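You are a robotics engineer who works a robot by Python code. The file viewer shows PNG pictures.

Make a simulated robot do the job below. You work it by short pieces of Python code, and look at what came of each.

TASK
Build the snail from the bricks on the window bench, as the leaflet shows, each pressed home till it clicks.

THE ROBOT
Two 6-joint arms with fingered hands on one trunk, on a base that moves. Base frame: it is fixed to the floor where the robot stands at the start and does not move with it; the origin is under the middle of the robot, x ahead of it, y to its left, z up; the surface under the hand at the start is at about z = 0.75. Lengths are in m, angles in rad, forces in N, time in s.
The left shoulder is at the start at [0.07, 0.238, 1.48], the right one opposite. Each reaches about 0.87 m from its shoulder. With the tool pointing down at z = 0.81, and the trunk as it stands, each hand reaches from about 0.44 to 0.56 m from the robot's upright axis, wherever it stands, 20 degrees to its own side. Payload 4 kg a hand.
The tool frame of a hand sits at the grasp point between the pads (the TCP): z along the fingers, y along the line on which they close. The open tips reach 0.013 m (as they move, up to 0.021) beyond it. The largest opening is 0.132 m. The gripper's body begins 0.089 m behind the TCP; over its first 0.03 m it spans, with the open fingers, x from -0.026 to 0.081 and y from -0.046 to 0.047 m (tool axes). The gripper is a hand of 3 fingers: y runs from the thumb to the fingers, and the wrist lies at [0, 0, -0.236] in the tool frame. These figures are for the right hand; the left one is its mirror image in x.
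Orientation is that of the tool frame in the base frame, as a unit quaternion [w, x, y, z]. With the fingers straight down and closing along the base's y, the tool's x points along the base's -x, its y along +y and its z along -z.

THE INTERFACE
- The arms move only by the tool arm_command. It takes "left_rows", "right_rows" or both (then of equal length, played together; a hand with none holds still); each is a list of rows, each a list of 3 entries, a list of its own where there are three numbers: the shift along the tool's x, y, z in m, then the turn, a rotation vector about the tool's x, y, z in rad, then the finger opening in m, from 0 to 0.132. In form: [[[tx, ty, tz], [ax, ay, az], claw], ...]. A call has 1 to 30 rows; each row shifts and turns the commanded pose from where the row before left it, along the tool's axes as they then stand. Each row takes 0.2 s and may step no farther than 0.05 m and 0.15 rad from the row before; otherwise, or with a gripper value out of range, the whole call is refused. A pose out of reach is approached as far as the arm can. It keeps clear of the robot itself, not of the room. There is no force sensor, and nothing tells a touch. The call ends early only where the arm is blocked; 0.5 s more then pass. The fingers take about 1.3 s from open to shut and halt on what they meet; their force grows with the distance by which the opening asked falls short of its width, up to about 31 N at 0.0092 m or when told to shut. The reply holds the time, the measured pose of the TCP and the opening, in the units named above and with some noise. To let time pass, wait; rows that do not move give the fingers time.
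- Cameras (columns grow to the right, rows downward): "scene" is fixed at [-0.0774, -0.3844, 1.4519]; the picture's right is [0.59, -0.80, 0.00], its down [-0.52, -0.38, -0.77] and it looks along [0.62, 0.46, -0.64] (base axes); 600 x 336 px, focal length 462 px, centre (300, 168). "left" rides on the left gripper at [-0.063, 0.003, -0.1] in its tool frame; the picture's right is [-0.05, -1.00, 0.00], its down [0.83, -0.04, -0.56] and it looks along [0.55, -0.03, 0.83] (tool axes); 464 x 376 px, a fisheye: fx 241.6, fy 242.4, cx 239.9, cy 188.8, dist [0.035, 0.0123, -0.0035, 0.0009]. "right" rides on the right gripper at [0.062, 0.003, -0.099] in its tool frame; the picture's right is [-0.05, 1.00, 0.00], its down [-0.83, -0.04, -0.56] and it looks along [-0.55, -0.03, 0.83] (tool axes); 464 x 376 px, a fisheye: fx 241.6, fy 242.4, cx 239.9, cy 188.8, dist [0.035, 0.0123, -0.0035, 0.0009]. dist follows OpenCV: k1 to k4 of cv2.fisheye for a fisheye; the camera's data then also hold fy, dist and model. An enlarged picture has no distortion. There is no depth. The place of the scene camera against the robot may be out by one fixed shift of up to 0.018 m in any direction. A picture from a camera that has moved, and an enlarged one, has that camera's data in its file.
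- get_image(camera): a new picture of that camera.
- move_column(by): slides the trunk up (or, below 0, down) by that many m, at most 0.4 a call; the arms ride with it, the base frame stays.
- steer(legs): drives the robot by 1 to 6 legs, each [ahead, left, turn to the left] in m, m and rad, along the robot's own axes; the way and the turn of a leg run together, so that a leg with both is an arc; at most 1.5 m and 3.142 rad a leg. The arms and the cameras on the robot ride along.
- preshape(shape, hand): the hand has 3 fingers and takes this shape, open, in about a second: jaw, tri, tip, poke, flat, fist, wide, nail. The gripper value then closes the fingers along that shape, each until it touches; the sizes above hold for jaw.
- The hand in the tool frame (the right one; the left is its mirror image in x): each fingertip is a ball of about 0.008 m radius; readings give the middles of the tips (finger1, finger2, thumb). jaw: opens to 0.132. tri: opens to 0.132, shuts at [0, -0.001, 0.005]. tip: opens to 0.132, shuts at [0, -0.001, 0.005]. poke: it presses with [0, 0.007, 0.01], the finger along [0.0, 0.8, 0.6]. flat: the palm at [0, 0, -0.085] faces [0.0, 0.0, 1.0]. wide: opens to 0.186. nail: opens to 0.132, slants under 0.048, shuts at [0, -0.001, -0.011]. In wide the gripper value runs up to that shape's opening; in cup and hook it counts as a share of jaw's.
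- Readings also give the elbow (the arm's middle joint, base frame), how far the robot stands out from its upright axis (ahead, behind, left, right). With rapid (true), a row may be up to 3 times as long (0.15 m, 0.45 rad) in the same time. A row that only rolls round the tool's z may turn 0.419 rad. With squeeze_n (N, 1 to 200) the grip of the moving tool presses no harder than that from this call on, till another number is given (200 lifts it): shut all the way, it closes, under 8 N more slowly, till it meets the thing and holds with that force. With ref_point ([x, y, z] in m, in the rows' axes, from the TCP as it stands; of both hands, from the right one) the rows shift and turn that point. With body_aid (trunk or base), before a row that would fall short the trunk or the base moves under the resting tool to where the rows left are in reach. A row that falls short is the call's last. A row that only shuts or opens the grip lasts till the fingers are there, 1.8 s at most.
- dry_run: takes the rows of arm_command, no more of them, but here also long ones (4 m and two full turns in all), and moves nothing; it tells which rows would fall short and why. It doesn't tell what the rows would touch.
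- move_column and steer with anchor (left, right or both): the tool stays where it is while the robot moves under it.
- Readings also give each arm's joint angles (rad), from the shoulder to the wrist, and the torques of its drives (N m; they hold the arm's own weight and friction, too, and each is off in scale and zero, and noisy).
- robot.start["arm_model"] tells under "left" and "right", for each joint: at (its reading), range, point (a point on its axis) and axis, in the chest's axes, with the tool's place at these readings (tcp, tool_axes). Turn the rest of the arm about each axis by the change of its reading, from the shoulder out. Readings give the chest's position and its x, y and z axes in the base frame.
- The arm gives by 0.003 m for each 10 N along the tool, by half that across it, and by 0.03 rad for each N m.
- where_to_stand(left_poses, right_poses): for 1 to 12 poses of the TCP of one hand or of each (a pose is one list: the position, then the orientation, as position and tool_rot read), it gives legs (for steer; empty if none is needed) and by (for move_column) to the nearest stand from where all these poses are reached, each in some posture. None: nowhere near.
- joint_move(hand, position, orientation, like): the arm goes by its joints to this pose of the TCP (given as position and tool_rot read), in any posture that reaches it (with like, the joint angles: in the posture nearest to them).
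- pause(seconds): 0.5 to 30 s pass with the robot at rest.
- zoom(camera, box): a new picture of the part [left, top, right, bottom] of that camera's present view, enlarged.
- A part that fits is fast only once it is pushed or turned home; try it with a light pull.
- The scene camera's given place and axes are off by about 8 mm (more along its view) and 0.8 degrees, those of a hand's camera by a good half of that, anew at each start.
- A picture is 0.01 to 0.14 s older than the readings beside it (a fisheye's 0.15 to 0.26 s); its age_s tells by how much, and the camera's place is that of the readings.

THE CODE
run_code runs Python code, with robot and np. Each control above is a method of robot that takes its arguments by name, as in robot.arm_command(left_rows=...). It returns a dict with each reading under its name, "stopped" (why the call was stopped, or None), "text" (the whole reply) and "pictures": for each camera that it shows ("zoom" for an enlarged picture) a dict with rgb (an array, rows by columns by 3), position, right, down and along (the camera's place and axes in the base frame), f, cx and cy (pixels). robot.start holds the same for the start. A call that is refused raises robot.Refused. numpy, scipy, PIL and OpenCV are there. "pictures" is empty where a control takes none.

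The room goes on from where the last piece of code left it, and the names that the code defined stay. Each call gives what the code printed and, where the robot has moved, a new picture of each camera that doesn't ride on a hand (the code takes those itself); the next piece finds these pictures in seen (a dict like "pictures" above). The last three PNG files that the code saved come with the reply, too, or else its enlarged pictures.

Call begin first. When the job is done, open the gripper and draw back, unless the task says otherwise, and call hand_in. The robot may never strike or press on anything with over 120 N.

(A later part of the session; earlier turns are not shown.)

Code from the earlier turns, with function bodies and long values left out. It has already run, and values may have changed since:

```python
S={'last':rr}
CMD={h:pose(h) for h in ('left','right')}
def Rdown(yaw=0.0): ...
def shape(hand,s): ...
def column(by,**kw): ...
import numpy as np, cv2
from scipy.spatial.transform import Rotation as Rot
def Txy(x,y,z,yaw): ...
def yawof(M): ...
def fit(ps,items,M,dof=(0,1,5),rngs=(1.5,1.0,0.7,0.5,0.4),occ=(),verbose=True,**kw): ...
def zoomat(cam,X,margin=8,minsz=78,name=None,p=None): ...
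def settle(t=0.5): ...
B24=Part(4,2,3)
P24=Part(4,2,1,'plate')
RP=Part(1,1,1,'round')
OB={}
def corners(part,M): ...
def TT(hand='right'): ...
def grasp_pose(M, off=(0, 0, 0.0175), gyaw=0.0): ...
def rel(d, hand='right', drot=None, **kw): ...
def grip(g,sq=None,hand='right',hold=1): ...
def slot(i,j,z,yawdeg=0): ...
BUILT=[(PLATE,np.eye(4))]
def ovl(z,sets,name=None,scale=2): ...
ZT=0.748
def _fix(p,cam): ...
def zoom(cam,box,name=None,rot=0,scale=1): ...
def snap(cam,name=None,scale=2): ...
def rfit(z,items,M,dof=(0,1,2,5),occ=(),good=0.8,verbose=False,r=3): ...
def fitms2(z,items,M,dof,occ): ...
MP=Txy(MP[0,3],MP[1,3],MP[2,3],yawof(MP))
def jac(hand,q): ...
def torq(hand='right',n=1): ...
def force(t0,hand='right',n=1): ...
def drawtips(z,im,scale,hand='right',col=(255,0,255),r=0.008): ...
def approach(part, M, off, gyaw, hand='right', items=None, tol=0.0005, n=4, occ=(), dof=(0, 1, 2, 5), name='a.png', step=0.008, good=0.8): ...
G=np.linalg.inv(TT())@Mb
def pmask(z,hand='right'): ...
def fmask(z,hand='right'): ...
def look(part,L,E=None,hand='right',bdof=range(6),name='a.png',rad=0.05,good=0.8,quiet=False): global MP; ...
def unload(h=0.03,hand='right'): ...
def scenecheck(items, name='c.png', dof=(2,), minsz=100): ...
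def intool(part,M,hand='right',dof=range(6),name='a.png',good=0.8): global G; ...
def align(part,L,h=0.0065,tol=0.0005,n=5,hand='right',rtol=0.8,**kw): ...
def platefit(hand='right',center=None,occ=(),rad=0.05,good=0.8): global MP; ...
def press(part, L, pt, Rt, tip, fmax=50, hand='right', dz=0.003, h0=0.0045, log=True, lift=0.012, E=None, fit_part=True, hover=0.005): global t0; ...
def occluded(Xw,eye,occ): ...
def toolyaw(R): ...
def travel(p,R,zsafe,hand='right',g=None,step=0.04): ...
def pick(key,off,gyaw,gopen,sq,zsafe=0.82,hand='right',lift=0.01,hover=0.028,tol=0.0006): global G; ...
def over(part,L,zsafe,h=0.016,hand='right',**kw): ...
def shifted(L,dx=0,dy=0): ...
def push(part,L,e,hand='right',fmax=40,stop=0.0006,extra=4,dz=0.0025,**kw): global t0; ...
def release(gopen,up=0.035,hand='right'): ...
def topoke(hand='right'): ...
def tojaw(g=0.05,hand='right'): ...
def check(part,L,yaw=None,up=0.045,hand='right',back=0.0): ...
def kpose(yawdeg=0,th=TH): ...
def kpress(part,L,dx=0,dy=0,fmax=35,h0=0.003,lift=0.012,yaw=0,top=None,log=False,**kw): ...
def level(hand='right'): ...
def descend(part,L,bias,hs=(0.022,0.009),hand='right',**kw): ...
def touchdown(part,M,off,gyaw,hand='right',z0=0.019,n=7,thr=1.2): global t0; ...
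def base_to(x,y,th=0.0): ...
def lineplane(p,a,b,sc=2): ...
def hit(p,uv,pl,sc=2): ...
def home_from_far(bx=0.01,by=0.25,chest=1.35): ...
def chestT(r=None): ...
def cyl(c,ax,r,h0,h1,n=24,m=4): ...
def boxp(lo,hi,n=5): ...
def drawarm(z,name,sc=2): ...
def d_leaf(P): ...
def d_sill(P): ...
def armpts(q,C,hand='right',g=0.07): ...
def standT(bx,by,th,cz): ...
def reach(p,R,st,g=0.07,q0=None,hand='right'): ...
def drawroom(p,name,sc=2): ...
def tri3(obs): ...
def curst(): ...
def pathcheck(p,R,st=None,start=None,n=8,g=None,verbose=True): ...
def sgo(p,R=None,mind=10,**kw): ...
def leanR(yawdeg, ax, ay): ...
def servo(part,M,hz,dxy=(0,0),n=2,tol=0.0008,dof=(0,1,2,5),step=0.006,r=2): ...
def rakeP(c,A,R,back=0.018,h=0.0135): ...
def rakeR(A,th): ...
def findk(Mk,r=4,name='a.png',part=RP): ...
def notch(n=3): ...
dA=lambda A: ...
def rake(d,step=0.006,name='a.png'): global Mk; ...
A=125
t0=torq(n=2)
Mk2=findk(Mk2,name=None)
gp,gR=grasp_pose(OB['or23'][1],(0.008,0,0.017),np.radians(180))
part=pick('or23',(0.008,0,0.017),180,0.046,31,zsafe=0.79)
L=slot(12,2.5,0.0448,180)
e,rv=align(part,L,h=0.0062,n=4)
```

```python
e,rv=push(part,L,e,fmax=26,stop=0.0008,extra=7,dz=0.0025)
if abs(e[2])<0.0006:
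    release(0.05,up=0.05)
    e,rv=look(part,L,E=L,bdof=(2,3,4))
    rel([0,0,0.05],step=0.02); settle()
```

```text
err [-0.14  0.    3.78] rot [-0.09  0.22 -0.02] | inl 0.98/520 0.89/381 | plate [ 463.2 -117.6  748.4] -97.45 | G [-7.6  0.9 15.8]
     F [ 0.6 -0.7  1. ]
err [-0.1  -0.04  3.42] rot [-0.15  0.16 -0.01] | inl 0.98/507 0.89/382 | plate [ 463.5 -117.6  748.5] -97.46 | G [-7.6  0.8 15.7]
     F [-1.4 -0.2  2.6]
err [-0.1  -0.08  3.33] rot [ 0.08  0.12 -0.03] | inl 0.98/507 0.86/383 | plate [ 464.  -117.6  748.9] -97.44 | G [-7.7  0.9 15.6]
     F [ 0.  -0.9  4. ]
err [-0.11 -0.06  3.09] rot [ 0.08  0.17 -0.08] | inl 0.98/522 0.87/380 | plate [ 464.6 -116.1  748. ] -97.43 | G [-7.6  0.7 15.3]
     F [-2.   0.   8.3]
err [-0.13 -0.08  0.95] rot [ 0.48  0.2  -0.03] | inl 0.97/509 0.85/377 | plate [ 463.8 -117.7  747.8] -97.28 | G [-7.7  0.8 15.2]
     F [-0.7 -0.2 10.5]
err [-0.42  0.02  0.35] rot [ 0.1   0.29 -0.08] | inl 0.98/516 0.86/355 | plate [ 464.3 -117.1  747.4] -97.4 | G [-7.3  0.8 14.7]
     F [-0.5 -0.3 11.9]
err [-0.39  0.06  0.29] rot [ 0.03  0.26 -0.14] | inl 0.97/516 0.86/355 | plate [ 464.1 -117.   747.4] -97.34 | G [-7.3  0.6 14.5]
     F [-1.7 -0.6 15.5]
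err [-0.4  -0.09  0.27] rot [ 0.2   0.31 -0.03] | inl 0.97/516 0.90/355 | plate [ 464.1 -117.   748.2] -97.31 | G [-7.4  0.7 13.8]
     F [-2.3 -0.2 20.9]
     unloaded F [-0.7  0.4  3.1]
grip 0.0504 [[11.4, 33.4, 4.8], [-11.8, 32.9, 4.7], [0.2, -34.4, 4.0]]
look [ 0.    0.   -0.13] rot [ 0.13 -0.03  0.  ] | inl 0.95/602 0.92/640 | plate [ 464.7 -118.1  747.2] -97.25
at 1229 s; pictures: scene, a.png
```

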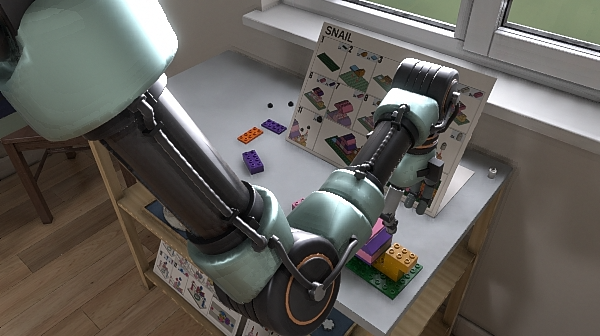

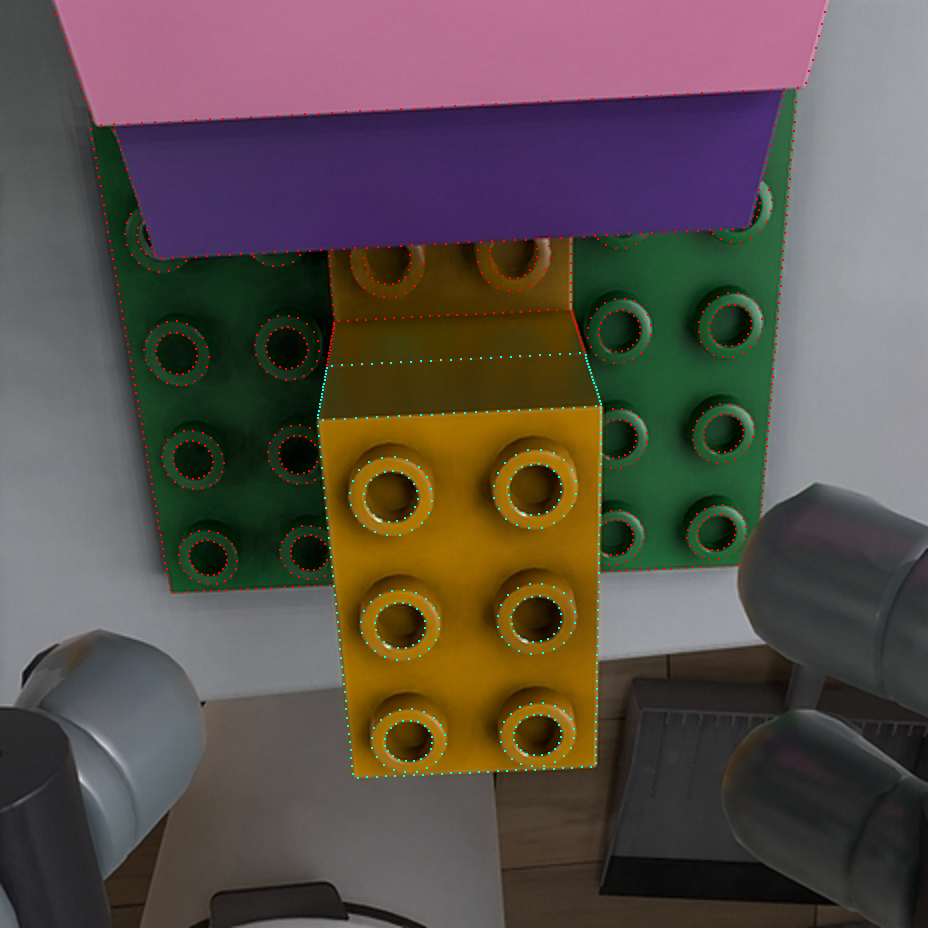

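```python
sgo([0.48,-0.12,0.92],Rdown(np.radians(-10)))
base_to(0.04,0.54,0.0)
z=scenecheck([(part,L)],dof=(2,3,4))
BUILT.append((part,L))
column(1.32-S['last']['chest position'][2])
r=shape('right','nail'); grip(0.044,5); settle()
gp,gR=grasp_pose(OB['oplate'][1],(0,0,0.03),0.0)
sgo(gp,gR); pathcheck(gp-[0,0,0.03],gR)
z=fmask(zoomat('right',corners(*OB['oplate']),margin=14),'right'); M=rfit(z,P24,OB['oplate'][1],r=6); ovl(z,[(P24,M)],'a.png'); print(M[:3,3],np.degrees(yawof(M)),fit.q['inl'])
p=snap('right','b.png')
```

```text
path {'err': 0, 'leaf': ('fing', 187), 'sill': ('fing', 364), 'table': ('fing', 178)} q [ 0.26  0.1   0.    1.65  0.1  -1.91 -1.39]
base [0.035, 0.5348, -0.0] stopped None R [0.526, 0.2639, 0.9224] L [0.3982, 0.7985, 1.4406] out [0.525, 0.269, 0.4, 0.346]
scene plate [ 464.2 -116.7  747.7] inl 0.62
   scene: height 0.03 tilt [-0.19  0.02 -0.  ] inl 0.77/333
chest [0.0381, 0.537, 1.322] stopped None R [0.5243, 0.2612, 0.862] L [0.3987, 0.7967, 1.3821]
grip 0.0429 [[12.0, 28.8, -10.8], [-12.1, 29.5, -11.4], [-0.3, -32.2, -12.4]]
path {'err': 0, 'leaf': ('fing', 53), 'sill': ('palm', 239), 'table': ('fing', 50)} q [ 0.6  -0.02  0.    0.87 -0.02 -1.47 -1.49]
path {'err': 0, 'leaf': ('fing', 41), 'sill': ('palm', 239), 'table': ('fing', 20)} q [ 0.64 -0.02  0.    0.71 -0.02 -1.35 -1.49]
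[0.6199 0.306  0.7484] -3.897878804077574 0.975609756097561
at 1243 s; pictures: scene, c.png, a.png, b.png
```

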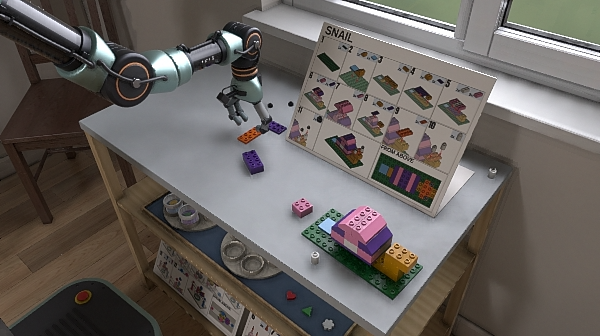

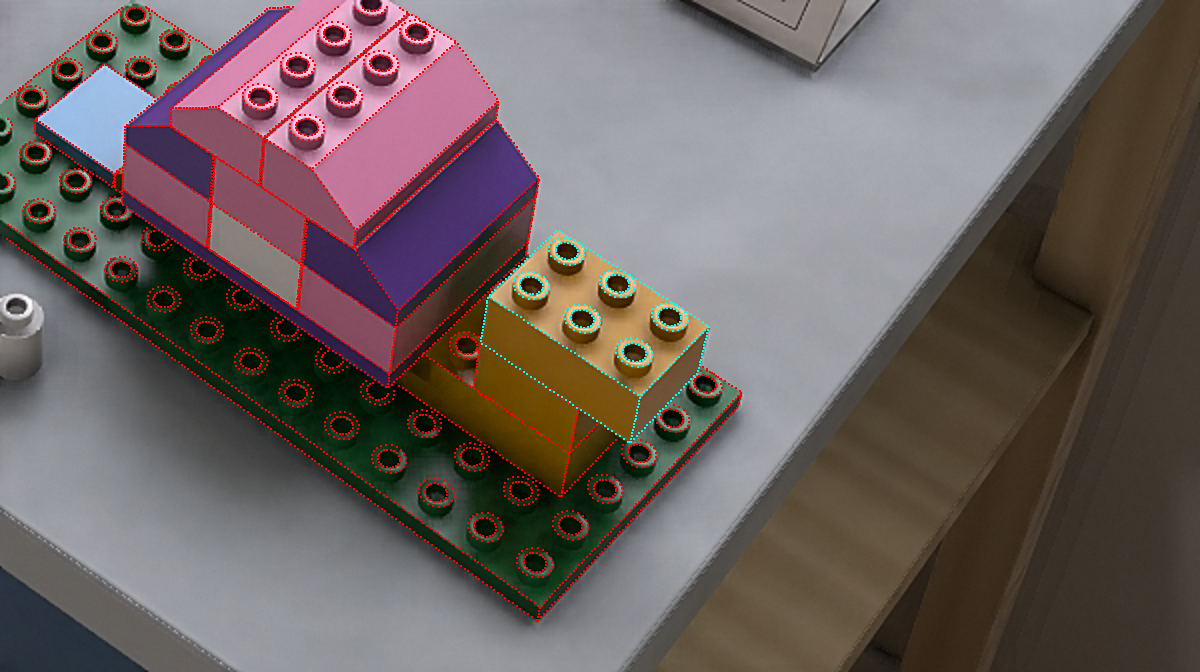

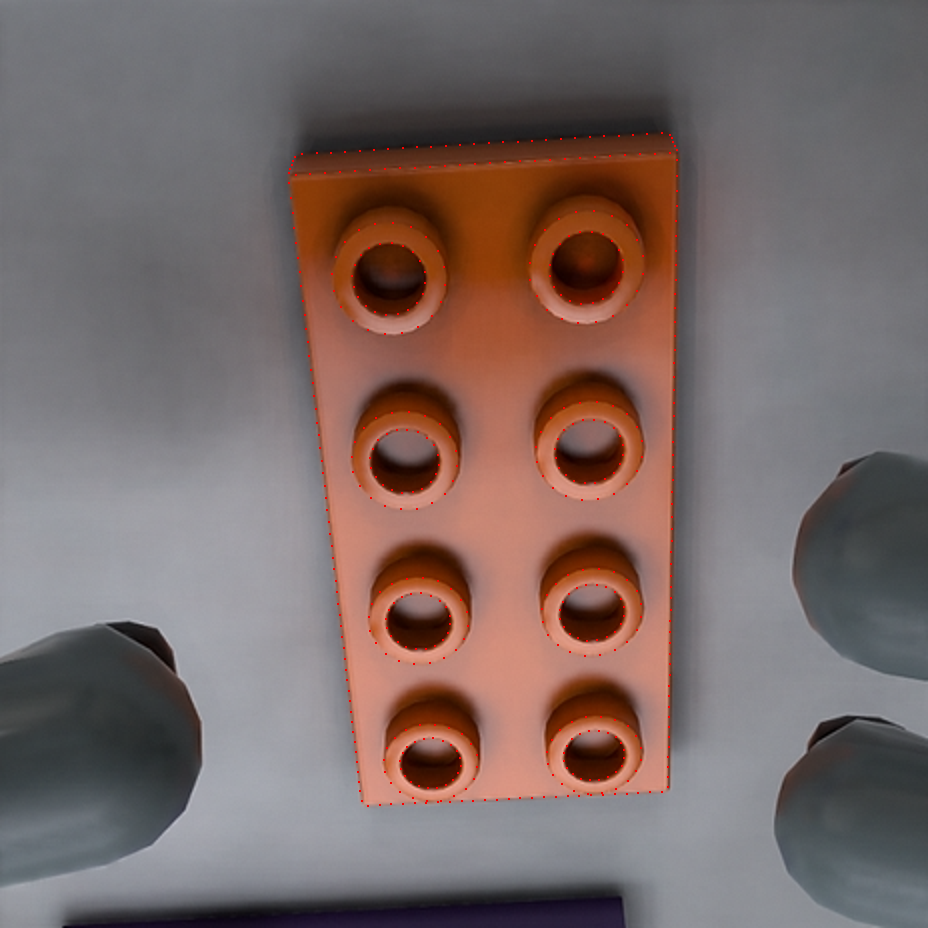

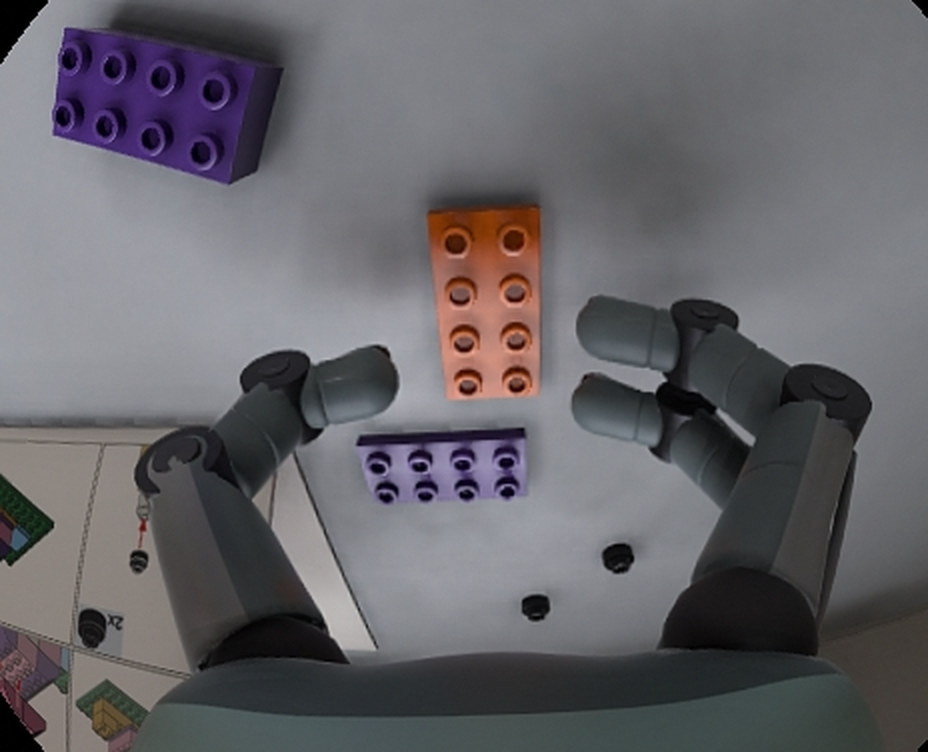

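```python
OB['oplate']=[P24,M]; part=P24
column(1.27-S['last']['chest position'][2],anchor='right')
M=touchdown(part,M,(0,0),0,z0=0.0015,n=5,thr=1.5)
grip(0.0,1.5); settle(); M=intool(part,M); print('t',S['last']['time'])
rel([0,0,0.006],step=0.004); settle()
for k in range(6):
    M=intool(part,TT('right')@G); r=robot.pause(seconds=1.5); S['last']=r; print('t',r['time'],r['right_grip_width'])
```

```text
chest [0.0377, 0.5368, 1.2701] stopped None R [0.621, 0.3042, 0.7779] L [0.3986, 0.7966, 1.3313]
  to go [ -1.1   1.9 -12.5] [ 0.1 -0.1 -0.1] inl 0.98/369
  to go [ 0.1  0.1 -0.3] [-0.1  0.1 -0.1] inl 0.98/369
  to go [  0.1   0.1 -15.3] [-0.1  0.1 -0.1] inl 0.98/369
  to go [-0.1 -0.4 -0.1] [-0.1  0.1 -0. ] inl 0.96/369
in tool [ 1.  -0.4  0.5] tilt [-0.1  0.1] yaw -180.0 world [619.8 306.2 748.4] inl 0.97/369
   F [-0.2 -0.2  0.2]
in tool [ 0.8 -0.5  0.4] tilt [-0.1  0.1] yaw -179.9 world [619.8 306.2 748.4] inl 0.96/369
   F [-0.3  0.2  0.1]
in tool [ 1.  -0.2 -0.4] tilt [-0.1  0.2] yaw -179.9 world [619.2 306.2 747.2] inl 0.96/369
   F [-0.3  0.4 -0. ]
in tool [ 0.9 -0.6 -0.8] tilt [-0.2  0.2] yaw -180.0 world [619.2 306.3 747.2] inl 0.95/369
   F [-0.1 -0.2  3.7]
grip 0.0294 [[11.9, 21.4, -11.0], [-12.5, 21.2, -10.8], [-0.1, -23.6, -11.9]]
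in tool [ 1.  -1.9 -1. ] tilt [-0.2  0. ] yaw -179.6 world [617.6 303.3 746.9] inl 0.97/355
t 1255.2
in tool [ 0.8 -2.   1.8] tilt [ 0.2 -6.8] yaw -179.6 world [618.9 304.3 749.8] inl 0.94/375
t 1258.1 0.0236
in tool [ 0.8 -2.6  2.3] tilt [ 0.1 -6.1] yaw -179.2 world [618.9 303.6 749.1] inl 0.97/373
t 1259.6 0.0236
in tool [ 0.8 -2.6  2.3] tilt [ 0.  -6.1] yaw -179.2 world [618.9 303.6 749.1] inl 0.96/372
t 1261.1 0.0236
in tool [ 0.8 -2.6  2.3] tilt [ 0.  -6.1] yaw -179.2 world [618.9 303.6 749. ] inl 0.97/372
t 1262.6 0.0236
in tool [ 0.9 -2.6  2.2] tilt [ 0.  -6.2] yaw -179.3 world [618.9 303.6 749.1] inl 0.96/350
t 1264.1 0.0236
in tool [ 0.8 -2.6  2.3] tilt [ 0. -6.] yaw -179.3 world [618.9 303.6 749. ] inl 0.97/372
t 1265.6 0.0236
at 1266 s; pictures: scene, a.png
```

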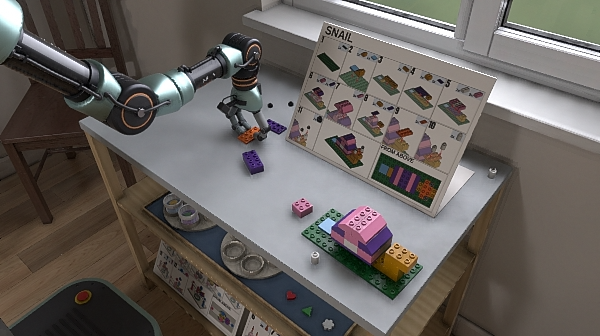

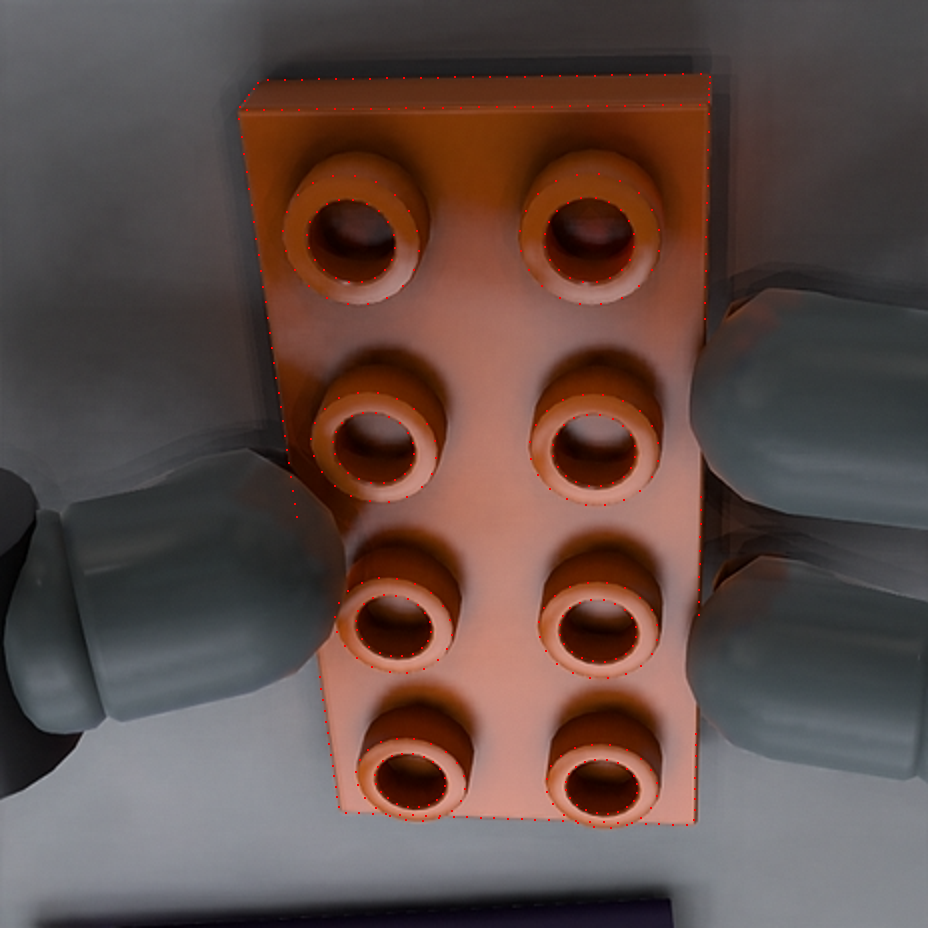

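```python
print(S['last']['right_fingertips'])
rel([0,0,-0.003],step=0.003); settle(); grip(0.044); settle(); rel([0,0,0.006]); settle()
M=intool(part,Txy(M[0,3],M[1,3],ZT,yawof(M)),dof=(0,1,2,5))
def naildown(part,M,gyaw,tilt=1.3,z0=0.001,n=6,thr=3.0,off=(0,0),dof=(0,1,2,5)):
    global t0
    Rx=Rot.from_euler('x',np.radians(tilt)).as_matrix()
    def target(M,h):
        gp,gR=grasp_pose(M,(off[0],off[1],h),np.radians(gyaw)); return gp,gR@Rx
    for k,h in enumerate((z0+0.005,z0+0.001,z0+0.001)):
        gp,gR=target(M,h); Tm=TT('right'); d=gp-Tm[:3,3]
        if k==2 and np.abs(d).max()<0.0006: break
        rel(d,drot=Rot.from_matrix(gR@Tm[:3,:3].T).as_rotvec(),step=0.006); settle()
        M=intool(part,M,dof=dof,name=None)
        if k==0: t0=torq(n=2)
    for k in range(n):
        rel([0,0,-0.001]); settle(); M=intool(part,M,dof=dof,name=None); F=force(t0,n=2); print('   F',F.round(1))
        if F[2]>thr: break
    return M
Rx=Rot.from_euler('x',np.radians(1.3)).as_matrix(); print('thumb lower by',(Rdown(0)@Rx@[0,-0.024,0])[2])
```

```text
[[0.0119, 0.0187, -0.0105], [-0.0115, 0.0197, -0.0104], [-0.0005, -0.0241, -0.0127]]
grip 0.0424 [[12.0, 29.7, -11.8], [-11.8, 29.9, -9.3], [-0.4, -31.7, -12.7]]
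in tool [ 1.6 -4.4  6.7] tilt [-0.1  0.2] yaw -179.3 world [618.2 303.  747.6] inl 0.95/369
thumb lower by 0.0005444960057467526
at 1270 s; pictures: scene, a.png
```

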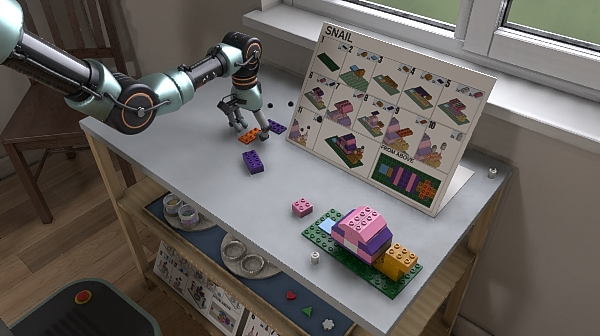

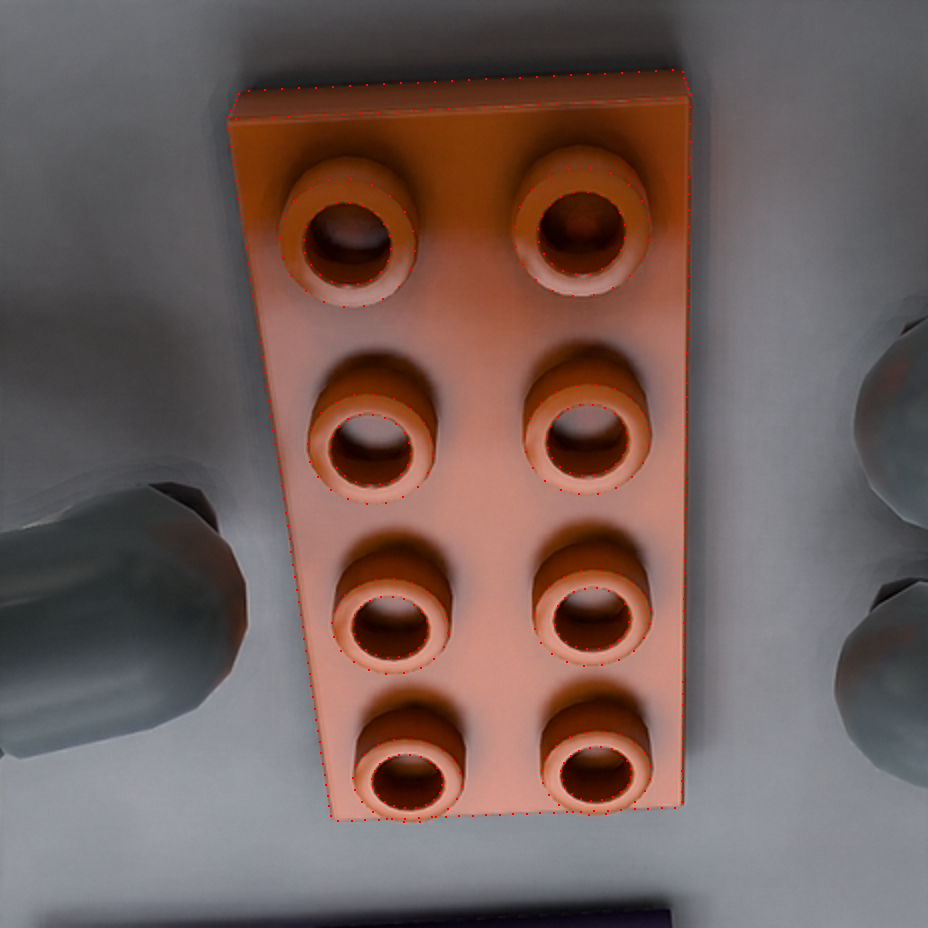

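```python
M=naildown(part,M,0,tilt=-0.8,thr=4.0,off=(0,0.001))
grip(0.0,5); print('t',S['last']['time'])
rel([0,0,0.008],step=0.008); settle()
for k in range(5):
    M=intool(part,TT('right')@G); r=robot.pause(seconds=1.0); S['last']=r; print('t',r['time'],r['right_grip_width'])
```

```text
in tool [-0.6 -1.   5.7] tilt [0.4 0.7] yaw 179.7 world [618.4 301.8 748.9] inl 0.97/369
in tool [ 0.3 -0.9  2.3] tilt [-0.1  0.9] yaw -179.8 world [620.1 300.6 748.6] inl 0.97/369
in tool [ 0.5 -0.5  1.2] tilt [-0.1  0.9] yaw -179.8 world [619.1 302.3 747.5] inl 0.97/369
   F [-0.1  0.2 -0.2]
in tool [ 0.2  0.  -0. ] tilt [-0.1  0.9] yaw -179.8 world [620.  301.3 748.5] inl 0.96/369
   F [-0.3  0.2  0.4]
in tool [ 0.5  0.8 -0.4] tilt [-0.1  0.8] yaw -179.9 world [618.6 301.8 749. ] inl 0.96/369
   F [-0.5  0.2  1.7]
in tool [ 0.3  0.6 -0.5] tilt [-0.1  0.8] yaw -179.8 world [618.5 301.8 748.9] inl 0.97/369
   F [ 0.4 -0.6  2.7]
in tool [ 0.1  0.4 -0.6] tilt [-0.1  0.9] yaw -179.8 world [618.7 301.7 748.8] inl 0.96/369
   F [-0.8 -0.1  4.7]
grip 0.0294 [[12.2, 20.5, -10.4], [-11.5, 20.9, -11.2], [-0.3, -24.9, -11.5]]
t 1281.4
in tool [ 2.3 -2.5  0.7] tilt [-1.   1.2] yaw -179.6 world [616.6 297.7 751.8] inl 0.53/346
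t 1283.6 0.024
in tool [ 0.6 -1.7  1.9] tilt [ 0.2 -6.1] yaw -179.6 world [618.5 298.3 750.5] inl 0.80/349
t 1284.6 0.024
in tool [ 0.6 -1.7  2. ] tilt [ 0.2 -6.4] yaw -179.5 world [618.5 298.3 750.5] inl 0.95/349
t 1285.6 0.024
in tool [ 0.6 -1.7  2. ] tilt [ 0.2 -6.4] yaw -179.5 world [618.5 298.3 750.5] inl 0.96/349
t 1286.6 0.0236
in tool [ 0.7 -1.1  3.7] tilt [-0.1 -0.2] yaw -179.6 world [618.5 298.9 748.8] inl 0.98/344
t 1287.6 0.0236
at 1288 s; pictures: scene, a.png
```

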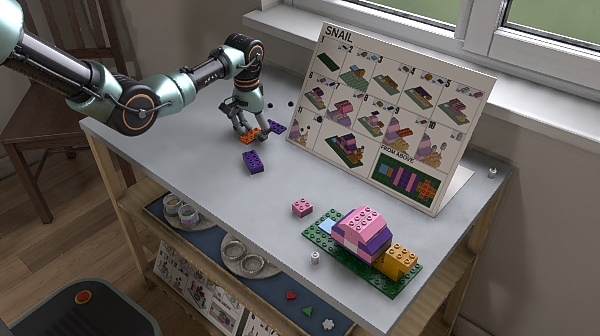

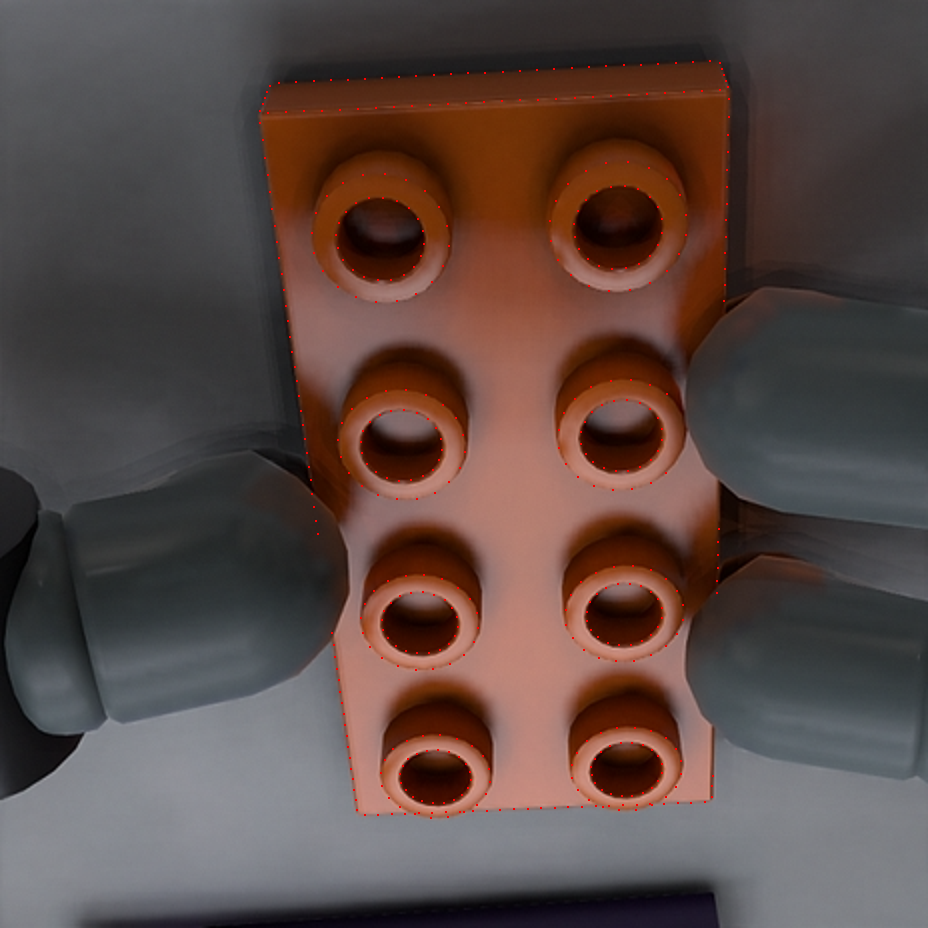

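```python
print(S['last']['right_fingertips'])
rel([0,0,0.006],step=0.002); settle()
for k in range(6):
    M=intool(part,TT('right')@G); r=robot.pause(seconds=2.0); S['last']=r; print('t',r['time'],r['right_grip_width'])
z=zoomat('scene',corners(part,M),minsz=50,name='c.png')
```

```text
[[0.0117, 0.0188, -0.0104], [-0.0126, 0.0193, -0.01], [-0.0002, -0.0236, -0.0117]]
in tool [ 0.7 -1.1  3.6] tilt [-0.1  0. ] yaw -179.5 world [619.8 300.9 754.7] inl 0.96/344
t 1291.0 0.0236
in tool [ 0.7 -1.1  3.6] tilt [-0.1 -0.1] yaw -179.5 world [619.8 300.9 754.7] inl 0.97/344
t 1293.0 0.0235
in tool [ 0.7 -1.4  3.7] tilt [ 0.3 -1.2] yaw -179.5 world [619.8 300.7 754.6] inl 0.95/344
t 1295.0 0.0235
in tool [ 0.7 -1.4  3.7] tilt [ 0.3 -1.3] yaw -179.5 world [619.8 300.6 754.5] inl 0.96/344
t 1297.0 0.0235
in tool [ 0.7 -1.4  3.7] tilt [ 0.3 -1.3] yaw -179.5 world [619.8 300.6 754.6] inl 0.96/344
t 1299.0 0.0235
in tool [ 0.7 -1.4  3.7] tilt [ 0.3 -1.3] yaw -179.5 world [619.8 300.6 754.5] inl 0.96/344
t 1301.0 0.0235
at 1301 s; pictures: scene, a.png, c.png
```

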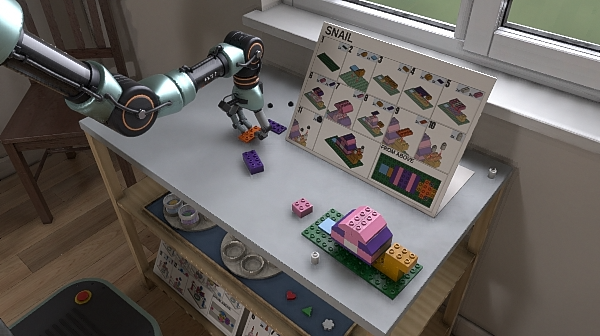

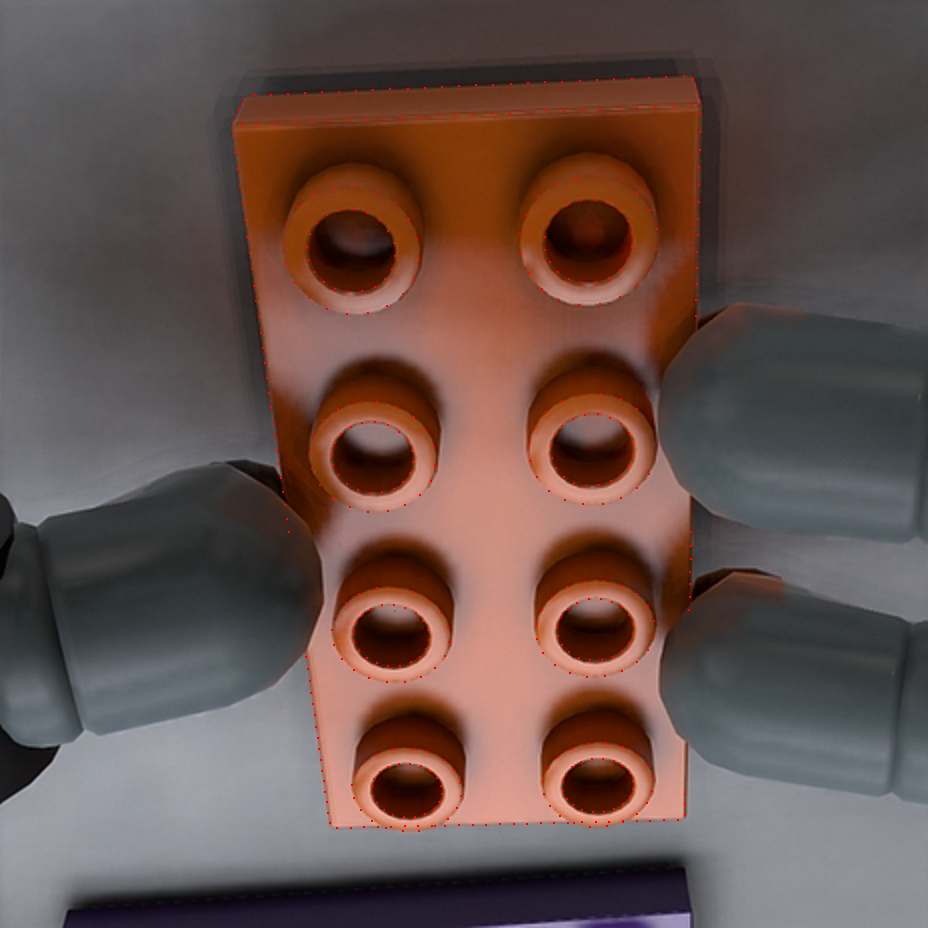

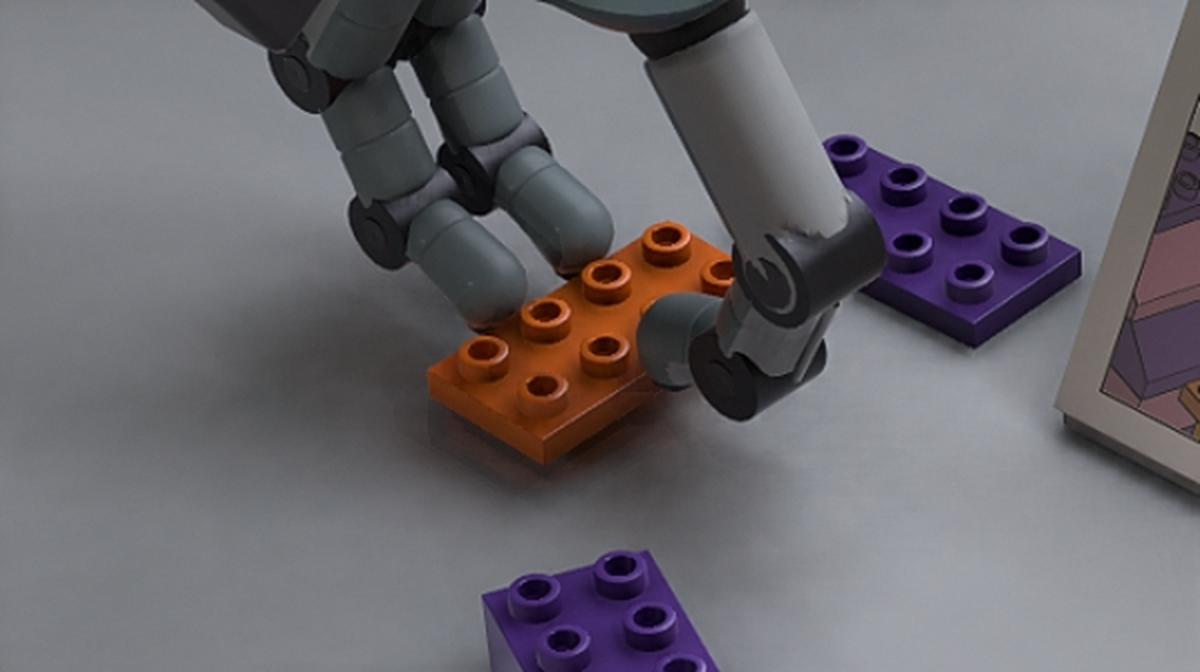

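```python
print(np.round(corners(B24,OB['purpSpare'][1]).max(0),3),np.round(corners(B24,OB['purpSpare'][1]).min(0),3))
zc=CMD['right'][0][2]+0.002; Rc=CMD['right'][1]
way=[[0.604,0.26,zc],[0.602,0.16,zc],[0.575,0.08,zc],[0.57,0.04,zc]]
st0=CMD['right']
for w in way:
    r=pathcheck(w,Rc,start=st0,n=4,g=0.07); st0=(np.array(w),Rc)
    if r['err']>0.5: raise RuntimeError('reach')
for w in way:
    rel(np.array(w)-CMD['right'][0],step=0.012); settle(); M=intool(part,TT('right')@G)
    if abs(G[2,3]-0.0037)>0.002 or fit.q['inl']<0.7: raise RuntimeError('slipped')
rel([0,0,ZT+0.0008-M[2,3]],step=0.004); settle(); M=intool(part,TT('right')@G)
grip(0.044); settle(); rel([0,0,0.035],step=0.012); settle()
M=intool(part,Txy(M[0,3],M[1,3],ZT,yawof(M)),dof=(0,1,2,5)); OB['oplate']=[P24,M]
```

```text
[0.565 0.258 0.771] [0.507 0.187 0.748]
path {'err': 0, 'leaf': ('fing', 39), 'sill': ('palm', 243), 'table': ('fing', 31)} q [ 0.51  0.07  0.    1.12  0.07 -1.63 -1.53]
path {'err': 0, 'leaf': ('fing', 43), 'sill': ('palm', 248), 'table': ('fing', 33)} q [ 0.55  0.27  0.    1.02  0.24 -1.58 -1.63]
path {'err': 0, 'leaf': ('fing', 47), 'sill': ('palm', 254), 'table': ('fing', 33)} q [ 0.5   0.43  0.    1.01  0.39 -1.55 -1.72]
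path {'err': 0, 'leaf': ('fing', 61), 'sill': ('palm', 271), 'table': ('fing', 33)} q [ 0.54  0.5   0.    0.91  0.43 -1.51 -1.79]
in tool [ 0.7 -1.3  3.7] tilt [ 0.  -1.1] yaw -179.6 world [603.6 256.7 759.2] inl 0.96/344
in tool [ 0.7 -1.3  3.8] tilt [-0.  -1.1] yaw -179.6 world [597.8 156.3 757.2] inl 0.94/344
in tool [ 0.7 -1.3  3.8] tilt [-0.1 -1. ] yaw -179.6 world [574.   77.4 757.2] inl 0.95/344
in tool [ 0.7 -1.3  3.8] tilt [-0.1 -1. ] yaw -179.6 world [568.7  37.8 755.9] inl 0.95/344
in tool [ 0.6 -1.3  3.9] tilt [-0.  -0.9] yaw -179.6 world [568.5  38.1 749.5] inl 0.97/344
grip 0.0419 [[11.6, 29.7, -10.1], [-11.8, 30.1, -9.1], [0.0, -30.5, -12.3]]
in tool [ 0.8 -0.1 39.5] tilt [-0.4  0.6] yaw -179.7 world [568.5  40.1 748.1] inl 0.99/369
at 1315 s; pictures: scene, a.png
```

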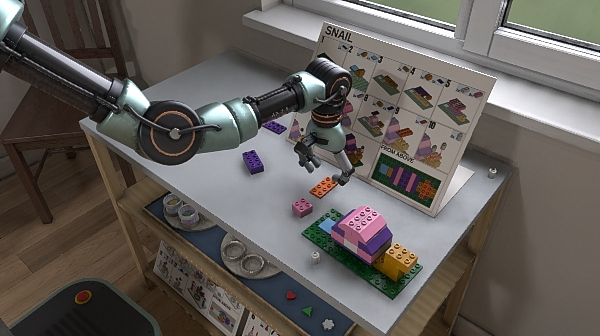

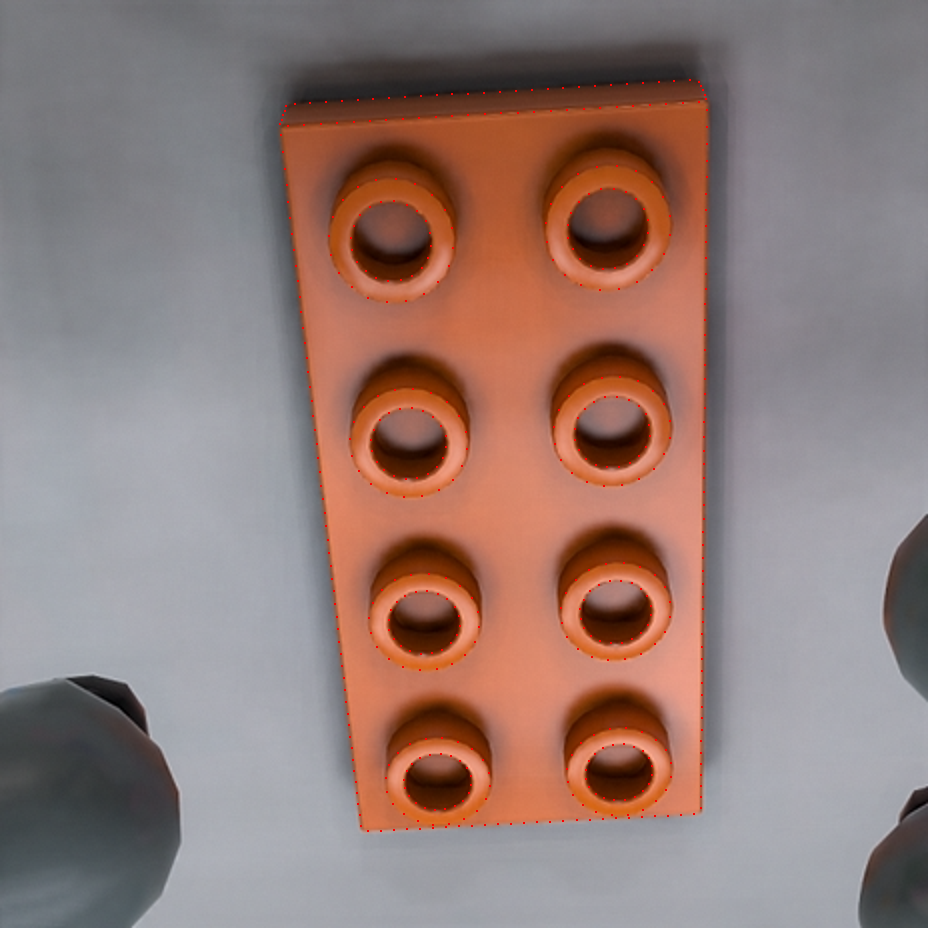

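```python
sgo([0.58,0.28,0.80],Rdown(np.radians(-50)))
base_to(0.08,0.535,0.0)
column(1.24-S['last']['chest position'][2],anchor='right')
gp,gR=grasp_pose(OB['pplate'][1],(0,0,0.03),np.radians(180))
sgo(gp,gR); pathcheck(gp-[0,0,0.028],gR,g=0.07)
z=fmask(zoomat('right',corners(*OB['pplate']),margin=14),'right'); M=rfit(z,P24,OB['pplate'][1],r=6); print(M[:3,3],np.degrees(yawof(M)),fit.q['inl'])
OB['pplate']=[P24,M]; part=P24
def nailpick(part,M,gyaw,h=0.0028,tilt=-0.6,off=(0,0.0),sq=5,dof=(0,1,2,5),n=4,wmax=None):
    Rx=Rot.from_euler('x',np.radians(tilt)).as_matrix()
    for k in range(n+1):
        gp,gR=grasp_pose(M,(off[0],off[1],h+(0.006 if k==0 else 0)),np.radians(gyaw)); gR=gR@Rx; Tm=TT('right'); d=gp-Tm[:3,3]
        print('   to go',np.round(d*1000,1))
        if k>1 and np.abs(d[:2]).max()<0.0009 and abs(d[2])<0.0004 or k==n: break
        rel(d if k<2 else 0.8*d,drot=Rot.from_matrix(gR@Tm[:3,:3].T).as_rotvec(),step=0.006); settle()
        M=intool(part,M,dof=dof,name=None)
    grip(0.0,sq); r=robot.pause(seconds=1.5); S['last']=r; print('width',r['right_grip_width'])
    return intool(part,M)
M=nailpick(part,M,180)
```

```text
path {'err': 0, 'leaf': ('fing', 66), 'sill': ('palm', 273), 'table': ('fing', 61)} q [ 0.44  0.03  0.    1.36  0.03 -1.8  -0.71]
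base [0.0818, 0.5383, -0.001] stopped None R [0.6269, 0.2802, 0.8026] L [0.4435, 0.7983, 1.3296] out [0.616, 0.27, 0.398, 0.316]
chest [0.0837, 0.5363, 1.2445] stopped None R [0.6269, 0.28, 0.8027] L [0.4433, 0.7965, 1.3]
path {'err': 0, 'leaf': ('palm', 33), 'sill': ('fing', 176), 'table': ('fing', 50)} q [ 0.65  0.03  0.    1.03  0.03 -1.68  0.04]
path {'err': 0, 'leaf': ('palm', 27), 'sill': ('fing', 164), 'table': ('fing', 22)} q [ 0.65  0.03  0.    0.94  0.02 -1.6   0.04]
[0.6855 0.2808 0.7475] 86.64394839784279 0.978319783197832
   to go [  0.7   1.5 -20.6]
in tool [-1.4 -0.3  8.5] tilt [0.3 0.5] yaw 0.2 world [684.3 280.7 748.2] inl 0.99/369
   to go [-0.3 -1.3 -5.7]
in tool [1.  0.2 2.7] tilt [0.1 0.9] yaw -0.3 world [685.6 281.2 747.8] inl 0.99/369
   to go [0.3 1.  0.1]
in tool [ 0.2 -0.1  2.9] tilt [-0.2  0.4] yaw 0.2 world [684.5 281.2 747.8] inl 0.99/369
   to go [-0.1  0.2 -0.1]
grip 0.0245 [[12.5, 18.9, -11.6], [-12.2, 18.9, -11.5], [0.3, -23.5, -11.8]]
width 0.0241
in tool [ 0.2 -1.8  3.1] tilt [-0.4  0.5] yaw 0.5 world [682.8 281.4 747.8] inl 0.97/345
at 1330 s; pictures: scene, a.png
```

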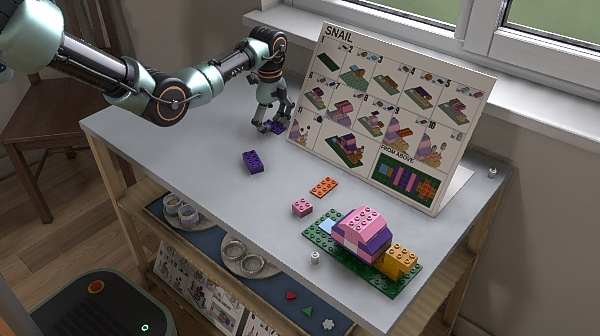

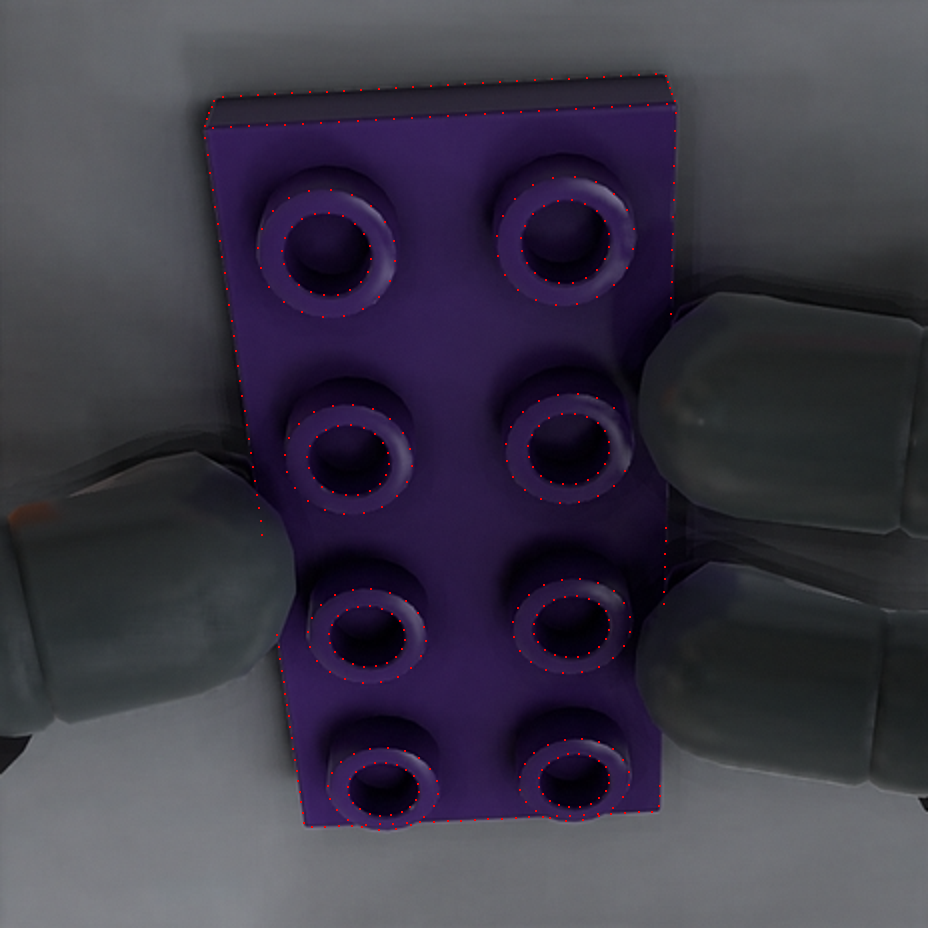

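```python
L=slot(6.5,2.5,0.0896,-90); W=MP@L@np.linalg.inv(G); print('tool yaw',toolyaw(W[:3,:3]))
for h in (0,0.03): print(reach(W[:3,3]+[0,0,h],W[:3,:3],(0.06,0.29,0,1.385),q0=[0.1,0.3,0,1.7,0.3,-1.8,-1.4]))
def held(zlim=0.0047):
    M=intool(part,TT('right')@G)
    if G[2,3]>zlim or fit.q['inl']<0.65: raise RuntimeError('slipping')
    return M
S['bad']=False
rel([0,0,0.008],step=0.004); settle(); M=held()
r=robot.pause(seconds=2); S['last']=r; M=held()
rel([-0.04,0.035,0.002],step=0.012); 
rel([-0.04,-0.015,0],drot=[0,0,np.radians(86)],step=0.012); settle(); M=held()
rel(np.r_[[0.604,0.24]-CMD['right'][0][:2],0],step=0.012)
rel(np.r_[[0.600,0.15]-CMD['right'][0][:2],0.010],step=0.012); settle(); M=held()
```

```text
tool yaw -6.748461993804256
(array([-0.0367,  0.5138,  0.    ,  1.599 ,  0.5223, -1.5544, -1.4394]), np.float64(1.4631740478871767e-08), ('fing', 181), ('palm', 372), ('fing', 111))
(array([-0.0429,  0.564 ,  0.    ,  1.6861,  0.5731, -1.6207, -1.3911]), np.float64(2.0227638358319592e-14), ('fing', 196), ('palm', 378), ('fing', 141))
in tool [ 0.2 -1.8  3.2] tilt [-0.3  0.9] yaw 0.5 world [682.8 282.6 756. ] inl 0.98/340
in tool [ 0.2 -1.9  3.3] tilt [-0.4  1. ] yaw 0.5 world [682.7 282.5 755.9] inl 0.99/342
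in tool [ 0.3 -1.9  3. ] tilt [-0.3  1. ] yaw 0.4 world [603.8 299.3 758.1] inl 0.94/342
in tool [ 0.3 -1.8  3.1] tilt [-0.3  0.9] yaw 0.3 world [600.4 149.  767.8] inl 0.95/342
at 1343 s; pictures: scene, a.png
```

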